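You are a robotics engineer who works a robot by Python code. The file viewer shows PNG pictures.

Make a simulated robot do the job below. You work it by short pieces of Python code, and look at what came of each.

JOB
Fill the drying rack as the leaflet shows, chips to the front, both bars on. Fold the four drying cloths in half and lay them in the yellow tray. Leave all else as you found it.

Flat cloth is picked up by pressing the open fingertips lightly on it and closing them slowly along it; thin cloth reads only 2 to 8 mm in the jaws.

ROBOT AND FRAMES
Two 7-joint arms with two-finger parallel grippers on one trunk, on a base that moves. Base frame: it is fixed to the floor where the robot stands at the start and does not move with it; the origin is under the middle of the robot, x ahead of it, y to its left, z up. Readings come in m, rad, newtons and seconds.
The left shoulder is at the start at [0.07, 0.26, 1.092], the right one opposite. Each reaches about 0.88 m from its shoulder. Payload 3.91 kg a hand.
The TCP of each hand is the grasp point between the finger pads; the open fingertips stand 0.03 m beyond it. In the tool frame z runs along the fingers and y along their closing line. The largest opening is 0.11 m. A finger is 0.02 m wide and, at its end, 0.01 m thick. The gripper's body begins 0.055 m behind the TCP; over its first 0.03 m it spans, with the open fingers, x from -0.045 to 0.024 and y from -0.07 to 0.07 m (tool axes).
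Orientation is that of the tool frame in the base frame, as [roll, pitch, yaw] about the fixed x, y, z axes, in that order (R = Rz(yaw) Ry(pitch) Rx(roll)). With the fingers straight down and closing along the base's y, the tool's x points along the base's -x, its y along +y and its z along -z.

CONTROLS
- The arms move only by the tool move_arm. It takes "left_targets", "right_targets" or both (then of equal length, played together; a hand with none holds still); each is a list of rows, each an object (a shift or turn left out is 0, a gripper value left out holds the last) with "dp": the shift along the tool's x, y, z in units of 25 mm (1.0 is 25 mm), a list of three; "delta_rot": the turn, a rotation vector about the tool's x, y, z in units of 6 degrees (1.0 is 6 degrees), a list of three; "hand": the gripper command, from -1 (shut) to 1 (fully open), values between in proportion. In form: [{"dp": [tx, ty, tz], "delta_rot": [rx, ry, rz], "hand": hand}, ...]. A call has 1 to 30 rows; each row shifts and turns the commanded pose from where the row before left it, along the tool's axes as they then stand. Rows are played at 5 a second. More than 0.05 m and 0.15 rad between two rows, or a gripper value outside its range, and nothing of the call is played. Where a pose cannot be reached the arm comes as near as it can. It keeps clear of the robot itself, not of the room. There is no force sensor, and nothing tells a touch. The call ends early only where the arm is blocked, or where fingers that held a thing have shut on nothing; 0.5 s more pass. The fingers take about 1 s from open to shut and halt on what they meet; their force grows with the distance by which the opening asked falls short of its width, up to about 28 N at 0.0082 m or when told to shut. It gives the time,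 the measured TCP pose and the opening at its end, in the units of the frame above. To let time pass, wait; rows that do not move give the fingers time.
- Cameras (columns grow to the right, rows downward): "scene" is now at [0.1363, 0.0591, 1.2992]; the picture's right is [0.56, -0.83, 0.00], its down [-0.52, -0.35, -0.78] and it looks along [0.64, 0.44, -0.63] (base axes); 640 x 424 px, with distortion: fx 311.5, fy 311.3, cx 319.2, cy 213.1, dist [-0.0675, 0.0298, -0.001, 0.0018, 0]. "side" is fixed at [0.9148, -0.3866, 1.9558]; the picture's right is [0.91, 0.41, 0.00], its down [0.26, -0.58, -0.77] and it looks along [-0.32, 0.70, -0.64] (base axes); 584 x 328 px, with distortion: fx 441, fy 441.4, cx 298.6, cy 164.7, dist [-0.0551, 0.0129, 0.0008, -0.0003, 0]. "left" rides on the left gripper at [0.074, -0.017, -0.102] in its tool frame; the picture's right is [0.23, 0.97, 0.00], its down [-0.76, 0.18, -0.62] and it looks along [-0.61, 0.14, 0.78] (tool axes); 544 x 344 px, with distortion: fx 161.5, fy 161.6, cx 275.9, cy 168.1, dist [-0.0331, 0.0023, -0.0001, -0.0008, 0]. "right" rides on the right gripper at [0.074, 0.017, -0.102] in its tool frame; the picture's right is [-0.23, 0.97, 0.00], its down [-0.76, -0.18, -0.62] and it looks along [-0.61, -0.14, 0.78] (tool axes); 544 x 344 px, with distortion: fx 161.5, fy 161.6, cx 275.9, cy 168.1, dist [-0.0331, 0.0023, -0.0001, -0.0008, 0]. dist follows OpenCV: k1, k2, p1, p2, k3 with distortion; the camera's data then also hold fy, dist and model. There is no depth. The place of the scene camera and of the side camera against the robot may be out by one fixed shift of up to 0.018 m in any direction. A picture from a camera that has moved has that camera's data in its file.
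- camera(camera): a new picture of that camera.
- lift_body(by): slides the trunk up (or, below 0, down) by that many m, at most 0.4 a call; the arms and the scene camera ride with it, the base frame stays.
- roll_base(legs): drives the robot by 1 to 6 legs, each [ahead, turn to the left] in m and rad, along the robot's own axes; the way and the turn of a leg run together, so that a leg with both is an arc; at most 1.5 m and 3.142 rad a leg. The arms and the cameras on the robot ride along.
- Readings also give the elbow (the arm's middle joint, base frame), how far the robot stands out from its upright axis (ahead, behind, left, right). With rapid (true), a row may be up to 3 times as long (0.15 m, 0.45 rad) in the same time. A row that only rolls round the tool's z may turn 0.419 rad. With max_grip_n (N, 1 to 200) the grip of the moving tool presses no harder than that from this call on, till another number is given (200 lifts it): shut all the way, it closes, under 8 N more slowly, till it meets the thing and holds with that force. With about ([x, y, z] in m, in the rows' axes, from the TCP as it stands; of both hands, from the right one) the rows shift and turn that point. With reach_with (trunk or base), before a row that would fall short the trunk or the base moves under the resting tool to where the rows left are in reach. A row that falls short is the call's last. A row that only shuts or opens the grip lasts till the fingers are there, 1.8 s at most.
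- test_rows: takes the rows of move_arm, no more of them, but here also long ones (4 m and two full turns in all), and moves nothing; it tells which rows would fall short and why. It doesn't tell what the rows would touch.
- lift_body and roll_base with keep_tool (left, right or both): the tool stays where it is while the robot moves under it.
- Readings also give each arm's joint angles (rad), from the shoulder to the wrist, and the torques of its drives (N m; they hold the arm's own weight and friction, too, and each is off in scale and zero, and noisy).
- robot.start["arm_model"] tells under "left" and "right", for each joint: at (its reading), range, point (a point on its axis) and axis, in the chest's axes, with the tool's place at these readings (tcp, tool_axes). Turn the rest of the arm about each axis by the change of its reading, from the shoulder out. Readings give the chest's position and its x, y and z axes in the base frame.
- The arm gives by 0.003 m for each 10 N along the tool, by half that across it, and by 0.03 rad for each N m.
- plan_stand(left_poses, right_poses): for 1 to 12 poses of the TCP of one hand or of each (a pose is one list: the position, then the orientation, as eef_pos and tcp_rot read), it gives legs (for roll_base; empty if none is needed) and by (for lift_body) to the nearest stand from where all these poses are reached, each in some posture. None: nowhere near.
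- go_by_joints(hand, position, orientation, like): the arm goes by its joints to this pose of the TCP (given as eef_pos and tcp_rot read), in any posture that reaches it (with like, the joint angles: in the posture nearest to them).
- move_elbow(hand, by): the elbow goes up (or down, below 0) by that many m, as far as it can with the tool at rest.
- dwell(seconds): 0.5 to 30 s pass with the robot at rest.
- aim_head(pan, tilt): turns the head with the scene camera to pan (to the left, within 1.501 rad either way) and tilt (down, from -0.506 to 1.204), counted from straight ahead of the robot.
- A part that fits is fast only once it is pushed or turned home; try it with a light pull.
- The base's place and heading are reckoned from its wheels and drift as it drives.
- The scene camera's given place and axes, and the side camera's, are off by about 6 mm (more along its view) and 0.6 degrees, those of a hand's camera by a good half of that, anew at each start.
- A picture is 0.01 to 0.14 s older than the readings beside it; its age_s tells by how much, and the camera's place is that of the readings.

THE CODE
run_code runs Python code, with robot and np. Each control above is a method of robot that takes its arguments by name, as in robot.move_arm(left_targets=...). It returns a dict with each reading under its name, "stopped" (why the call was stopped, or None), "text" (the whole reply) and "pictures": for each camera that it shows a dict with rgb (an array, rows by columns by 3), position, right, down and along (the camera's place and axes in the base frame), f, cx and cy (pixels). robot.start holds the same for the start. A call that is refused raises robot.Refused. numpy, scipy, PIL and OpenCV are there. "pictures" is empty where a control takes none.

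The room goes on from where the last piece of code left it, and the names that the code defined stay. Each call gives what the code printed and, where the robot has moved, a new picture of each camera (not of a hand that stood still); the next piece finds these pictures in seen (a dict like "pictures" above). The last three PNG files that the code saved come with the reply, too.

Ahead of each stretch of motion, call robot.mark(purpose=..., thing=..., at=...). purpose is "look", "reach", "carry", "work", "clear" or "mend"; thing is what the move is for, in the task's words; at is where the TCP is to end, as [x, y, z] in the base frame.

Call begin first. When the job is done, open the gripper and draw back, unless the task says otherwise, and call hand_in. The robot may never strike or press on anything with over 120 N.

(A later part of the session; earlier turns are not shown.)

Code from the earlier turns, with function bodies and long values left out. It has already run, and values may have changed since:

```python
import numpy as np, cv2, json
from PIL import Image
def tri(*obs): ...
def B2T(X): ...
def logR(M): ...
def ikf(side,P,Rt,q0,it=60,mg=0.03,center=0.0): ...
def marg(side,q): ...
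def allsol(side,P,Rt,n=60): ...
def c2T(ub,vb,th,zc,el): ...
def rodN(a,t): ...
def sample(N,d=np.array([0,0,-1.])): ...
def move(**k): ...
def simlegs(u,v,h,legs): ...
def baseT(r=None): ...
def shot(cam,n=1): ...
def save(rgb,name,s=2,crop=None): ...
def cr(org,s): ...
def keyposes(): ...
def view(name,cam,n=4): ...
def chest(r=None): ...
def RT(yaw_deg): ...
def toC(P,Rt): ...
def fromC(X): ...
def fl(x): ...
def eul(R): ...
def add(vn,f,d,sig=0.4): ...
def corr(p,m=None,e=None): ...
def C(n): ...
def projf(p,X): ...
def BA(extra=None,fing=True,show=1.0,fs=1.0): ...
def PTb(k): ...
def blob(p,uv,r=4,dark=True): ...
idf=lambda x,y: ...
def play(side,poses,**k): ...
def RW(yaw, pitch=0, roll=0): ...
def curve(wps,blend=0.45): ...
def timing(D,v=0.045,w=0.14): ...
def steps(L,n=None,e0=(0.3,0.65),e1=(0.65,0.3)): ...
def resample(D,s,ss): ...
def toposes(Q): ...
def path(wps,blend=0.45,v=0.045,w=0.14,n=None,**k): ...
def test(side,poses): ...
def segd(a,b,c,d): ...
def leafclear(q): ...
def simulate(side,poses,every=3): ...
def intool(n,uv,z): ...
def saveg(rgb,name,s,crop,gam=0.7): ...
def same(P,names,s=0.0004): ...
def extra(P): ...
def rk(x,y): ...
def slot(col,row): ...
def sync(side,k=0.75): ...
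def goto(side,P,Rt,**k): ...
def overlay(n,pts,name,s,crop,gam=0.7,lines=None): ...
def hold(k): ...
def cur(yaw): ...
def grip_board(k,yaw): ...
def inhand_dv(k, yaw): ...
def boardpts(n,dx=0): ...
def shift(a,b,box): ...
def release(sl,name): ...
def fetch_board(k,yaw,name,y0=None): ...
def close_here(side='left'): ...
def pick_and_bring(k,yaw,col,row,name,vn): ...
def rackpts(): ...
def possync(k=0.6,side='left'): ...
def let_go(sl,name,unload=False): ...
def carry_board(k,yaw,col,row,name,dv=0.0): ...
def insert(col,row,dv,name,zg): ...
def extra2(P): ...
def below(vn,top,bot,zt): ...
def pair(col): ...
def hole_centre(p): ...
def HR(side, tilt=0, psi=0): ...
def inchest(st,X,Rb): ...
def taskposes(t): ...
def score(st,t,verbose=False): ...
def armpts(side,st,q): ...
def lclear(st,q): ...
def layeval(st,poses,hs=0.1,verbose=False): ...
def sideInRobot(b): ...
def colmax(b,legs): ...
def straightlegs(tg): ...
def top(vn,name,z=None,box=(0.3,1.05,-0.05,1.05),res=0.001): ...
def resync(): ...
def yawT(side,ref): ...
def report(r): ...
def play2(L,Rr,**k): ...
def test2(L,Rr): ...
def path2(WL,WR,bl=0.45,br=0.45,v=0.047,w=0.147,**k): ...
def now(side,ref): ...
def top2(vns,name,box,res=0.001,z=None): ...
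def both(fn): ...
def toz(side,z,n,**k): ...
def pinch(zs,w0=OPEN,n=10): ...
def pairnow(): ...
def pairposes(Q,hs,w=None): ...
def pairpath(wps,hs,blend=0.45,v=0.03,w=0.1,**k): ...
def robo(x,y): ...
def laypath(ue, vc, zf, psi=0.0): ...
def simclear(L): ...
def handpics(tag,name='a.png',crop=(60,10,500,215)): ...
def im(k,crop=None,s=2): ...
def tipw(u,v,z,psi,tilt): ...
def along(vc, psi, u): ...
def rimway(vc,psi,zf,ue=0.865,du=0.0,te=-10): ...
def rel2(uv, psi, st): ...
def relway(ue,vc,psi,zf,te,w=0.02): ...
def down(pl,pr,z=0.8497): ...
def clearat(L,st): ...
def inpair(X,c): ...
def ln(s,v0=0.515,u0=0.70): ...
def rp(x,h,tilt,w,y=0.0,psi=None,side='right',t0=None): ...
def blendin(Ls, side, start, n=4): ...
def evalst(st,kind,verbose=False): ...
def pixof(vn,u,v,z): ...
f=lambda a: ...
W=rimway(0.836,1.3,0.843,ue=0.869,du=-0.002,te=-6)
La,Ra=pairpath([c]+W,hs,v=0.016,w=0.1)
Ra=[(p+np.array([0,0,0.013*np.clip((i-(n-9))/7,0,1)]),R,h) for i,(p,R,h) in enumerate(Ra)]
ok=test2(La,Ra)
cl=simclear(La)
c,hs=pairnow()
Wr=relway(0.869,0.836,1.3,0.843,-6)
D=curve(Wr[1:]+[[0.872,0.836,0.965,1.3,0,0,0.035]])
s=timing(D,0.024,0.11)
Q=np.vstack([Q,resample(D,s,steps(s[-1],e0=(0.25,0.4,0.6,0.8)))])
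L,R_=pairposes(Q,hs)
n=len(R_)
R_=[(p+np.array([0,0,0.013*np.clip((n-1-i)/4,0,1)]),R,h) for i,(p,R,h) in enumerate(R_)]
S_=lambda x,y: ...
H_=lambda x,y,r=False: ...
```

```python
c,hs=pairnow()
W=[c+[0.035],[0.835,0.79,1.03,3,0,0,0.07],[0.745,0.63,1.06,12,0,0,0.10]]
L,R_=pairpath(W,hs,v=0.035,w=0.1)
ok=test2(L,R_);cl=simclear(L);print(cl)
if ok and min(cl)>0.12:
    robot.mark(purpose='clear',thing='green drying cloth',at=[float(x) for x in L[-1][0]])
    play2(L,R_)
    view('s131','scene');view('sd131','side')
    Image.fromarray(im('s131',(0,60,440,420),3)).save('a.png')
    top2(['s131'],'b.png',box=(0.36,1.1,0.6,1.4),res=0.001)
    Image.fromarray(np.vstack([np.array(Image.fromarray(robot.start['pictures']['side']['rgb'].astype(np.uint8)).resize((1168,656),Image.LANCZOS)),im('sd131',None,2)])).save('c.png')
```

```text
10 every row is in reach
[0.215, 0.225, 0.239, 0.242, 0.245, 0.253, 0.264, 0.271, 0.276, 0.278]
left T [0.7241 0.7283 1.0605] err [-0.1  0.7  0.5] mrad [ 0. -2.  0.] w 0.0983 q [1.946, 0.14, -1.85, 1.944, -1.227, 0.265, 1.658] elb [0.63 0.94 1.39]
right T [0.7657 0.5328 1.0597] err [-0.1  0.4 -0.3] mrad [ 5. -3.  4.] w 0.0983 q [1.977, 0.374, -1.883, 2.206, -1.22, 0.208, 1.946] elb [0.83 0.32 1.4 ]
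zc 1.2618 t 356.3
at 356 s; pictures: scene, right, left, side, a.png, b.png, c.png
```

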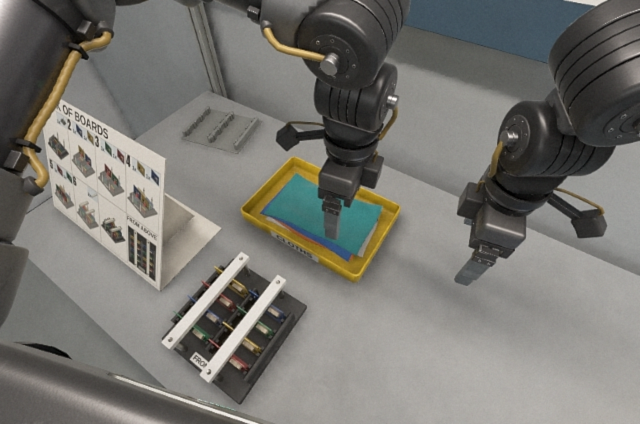

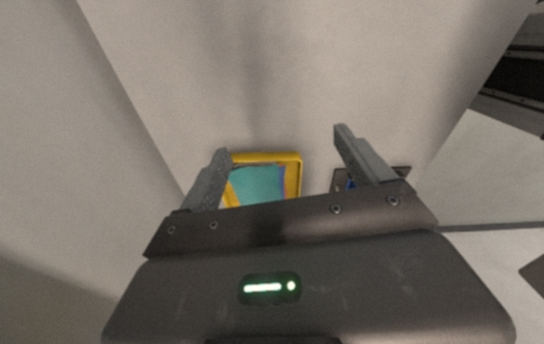

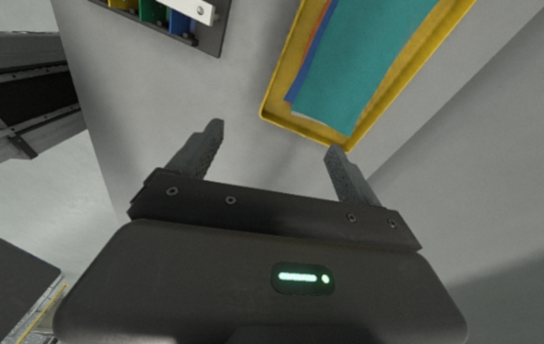

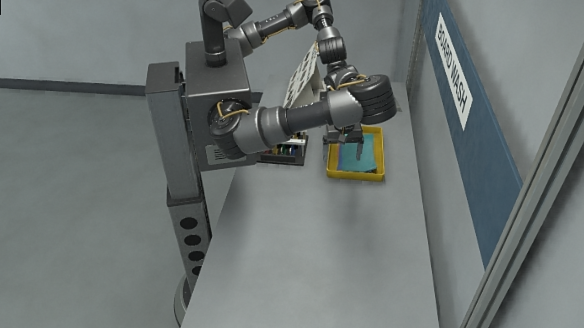

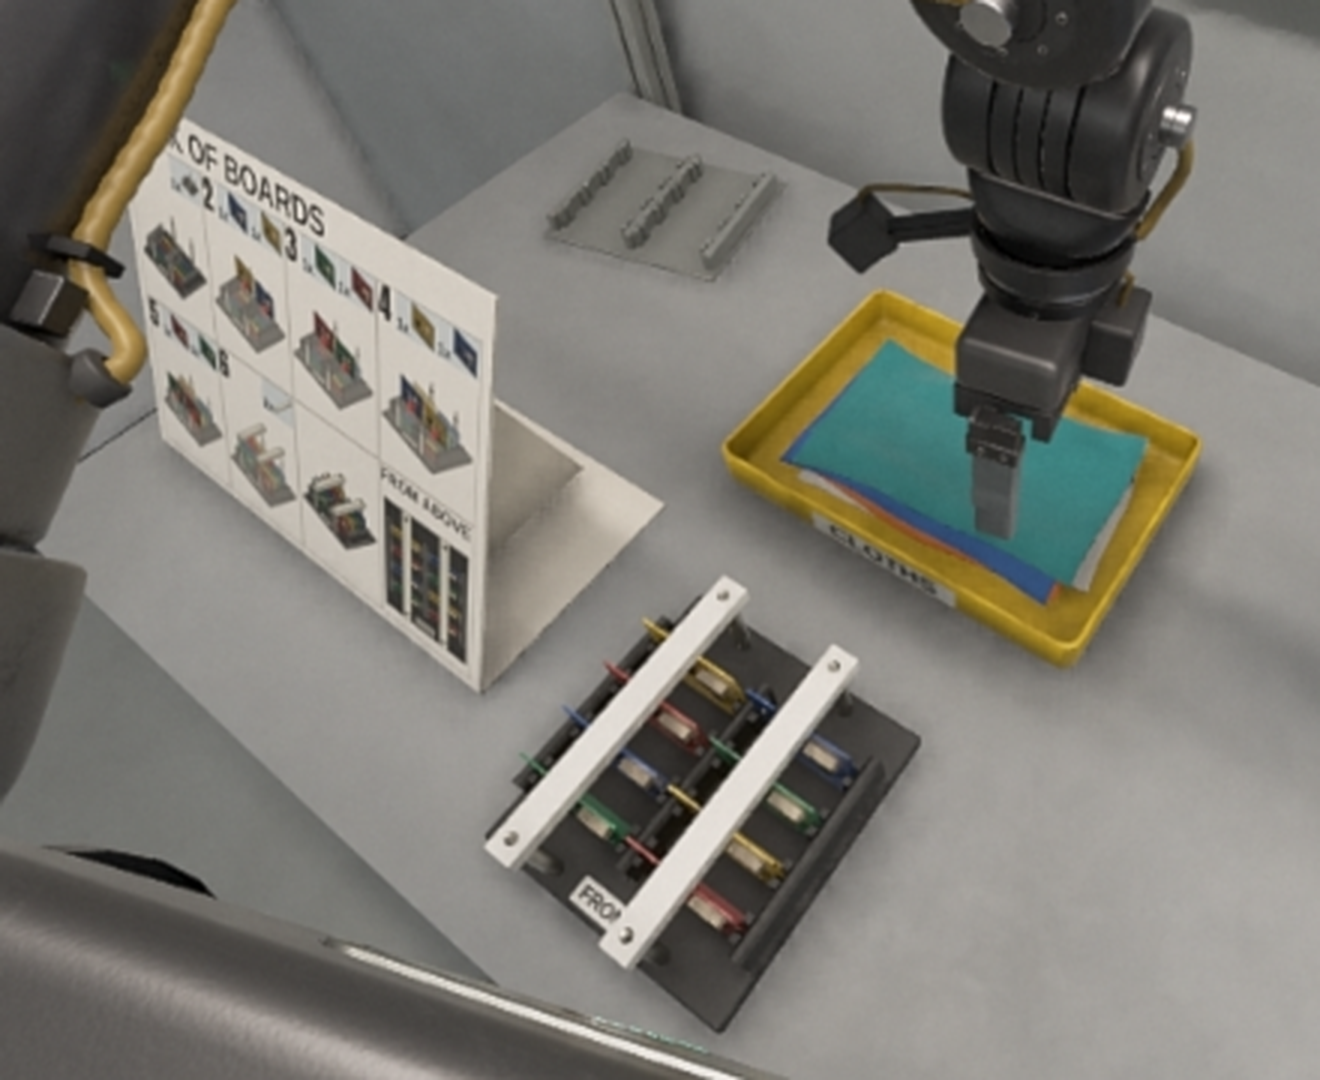

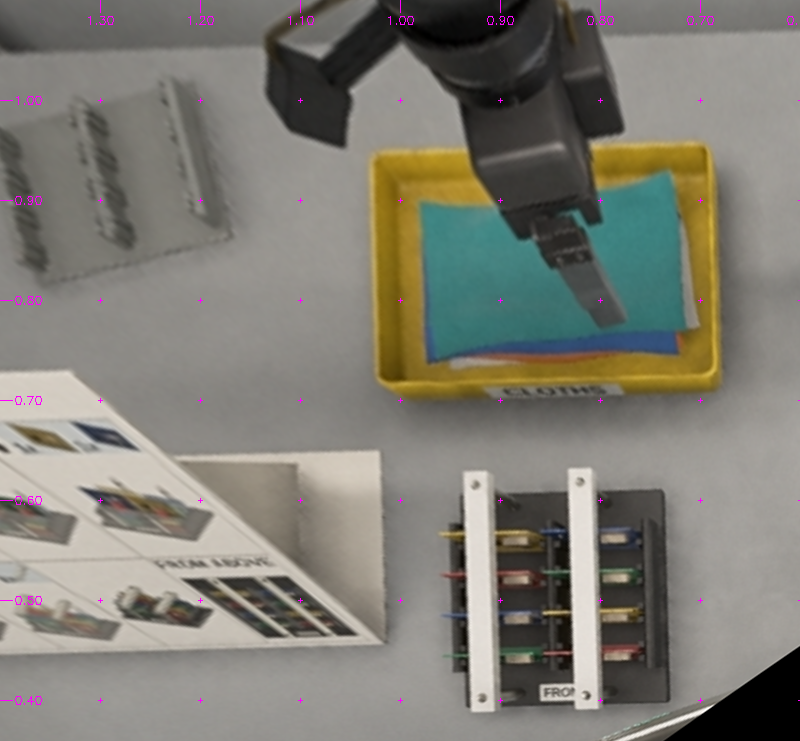

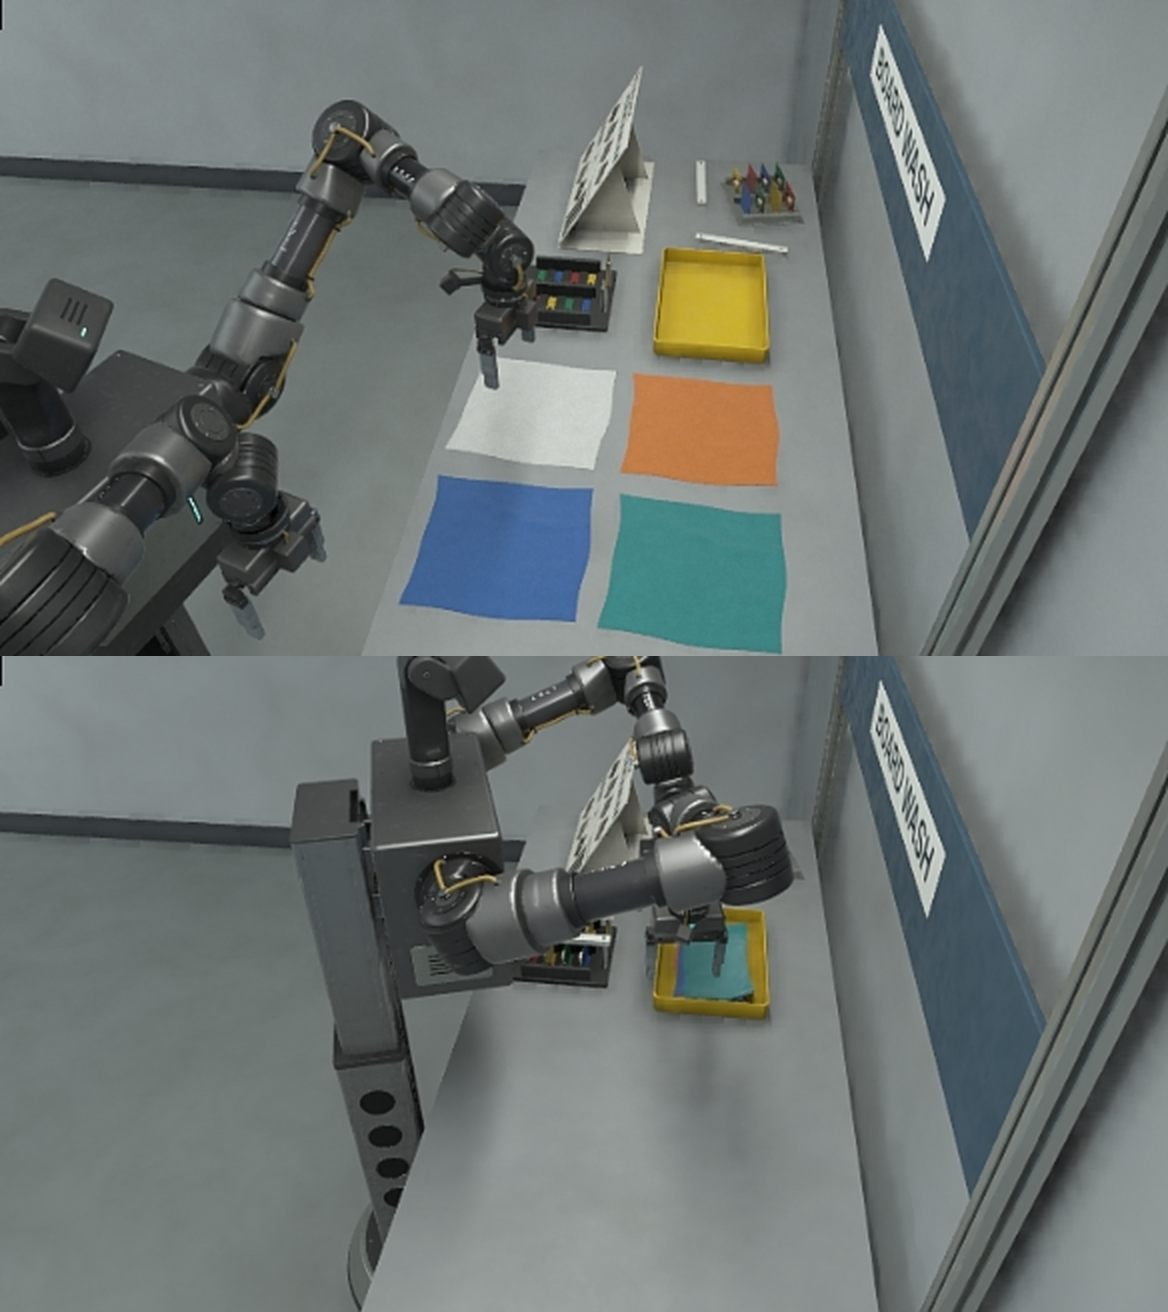

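Request:
hand_in()

```text
Handed in.
```

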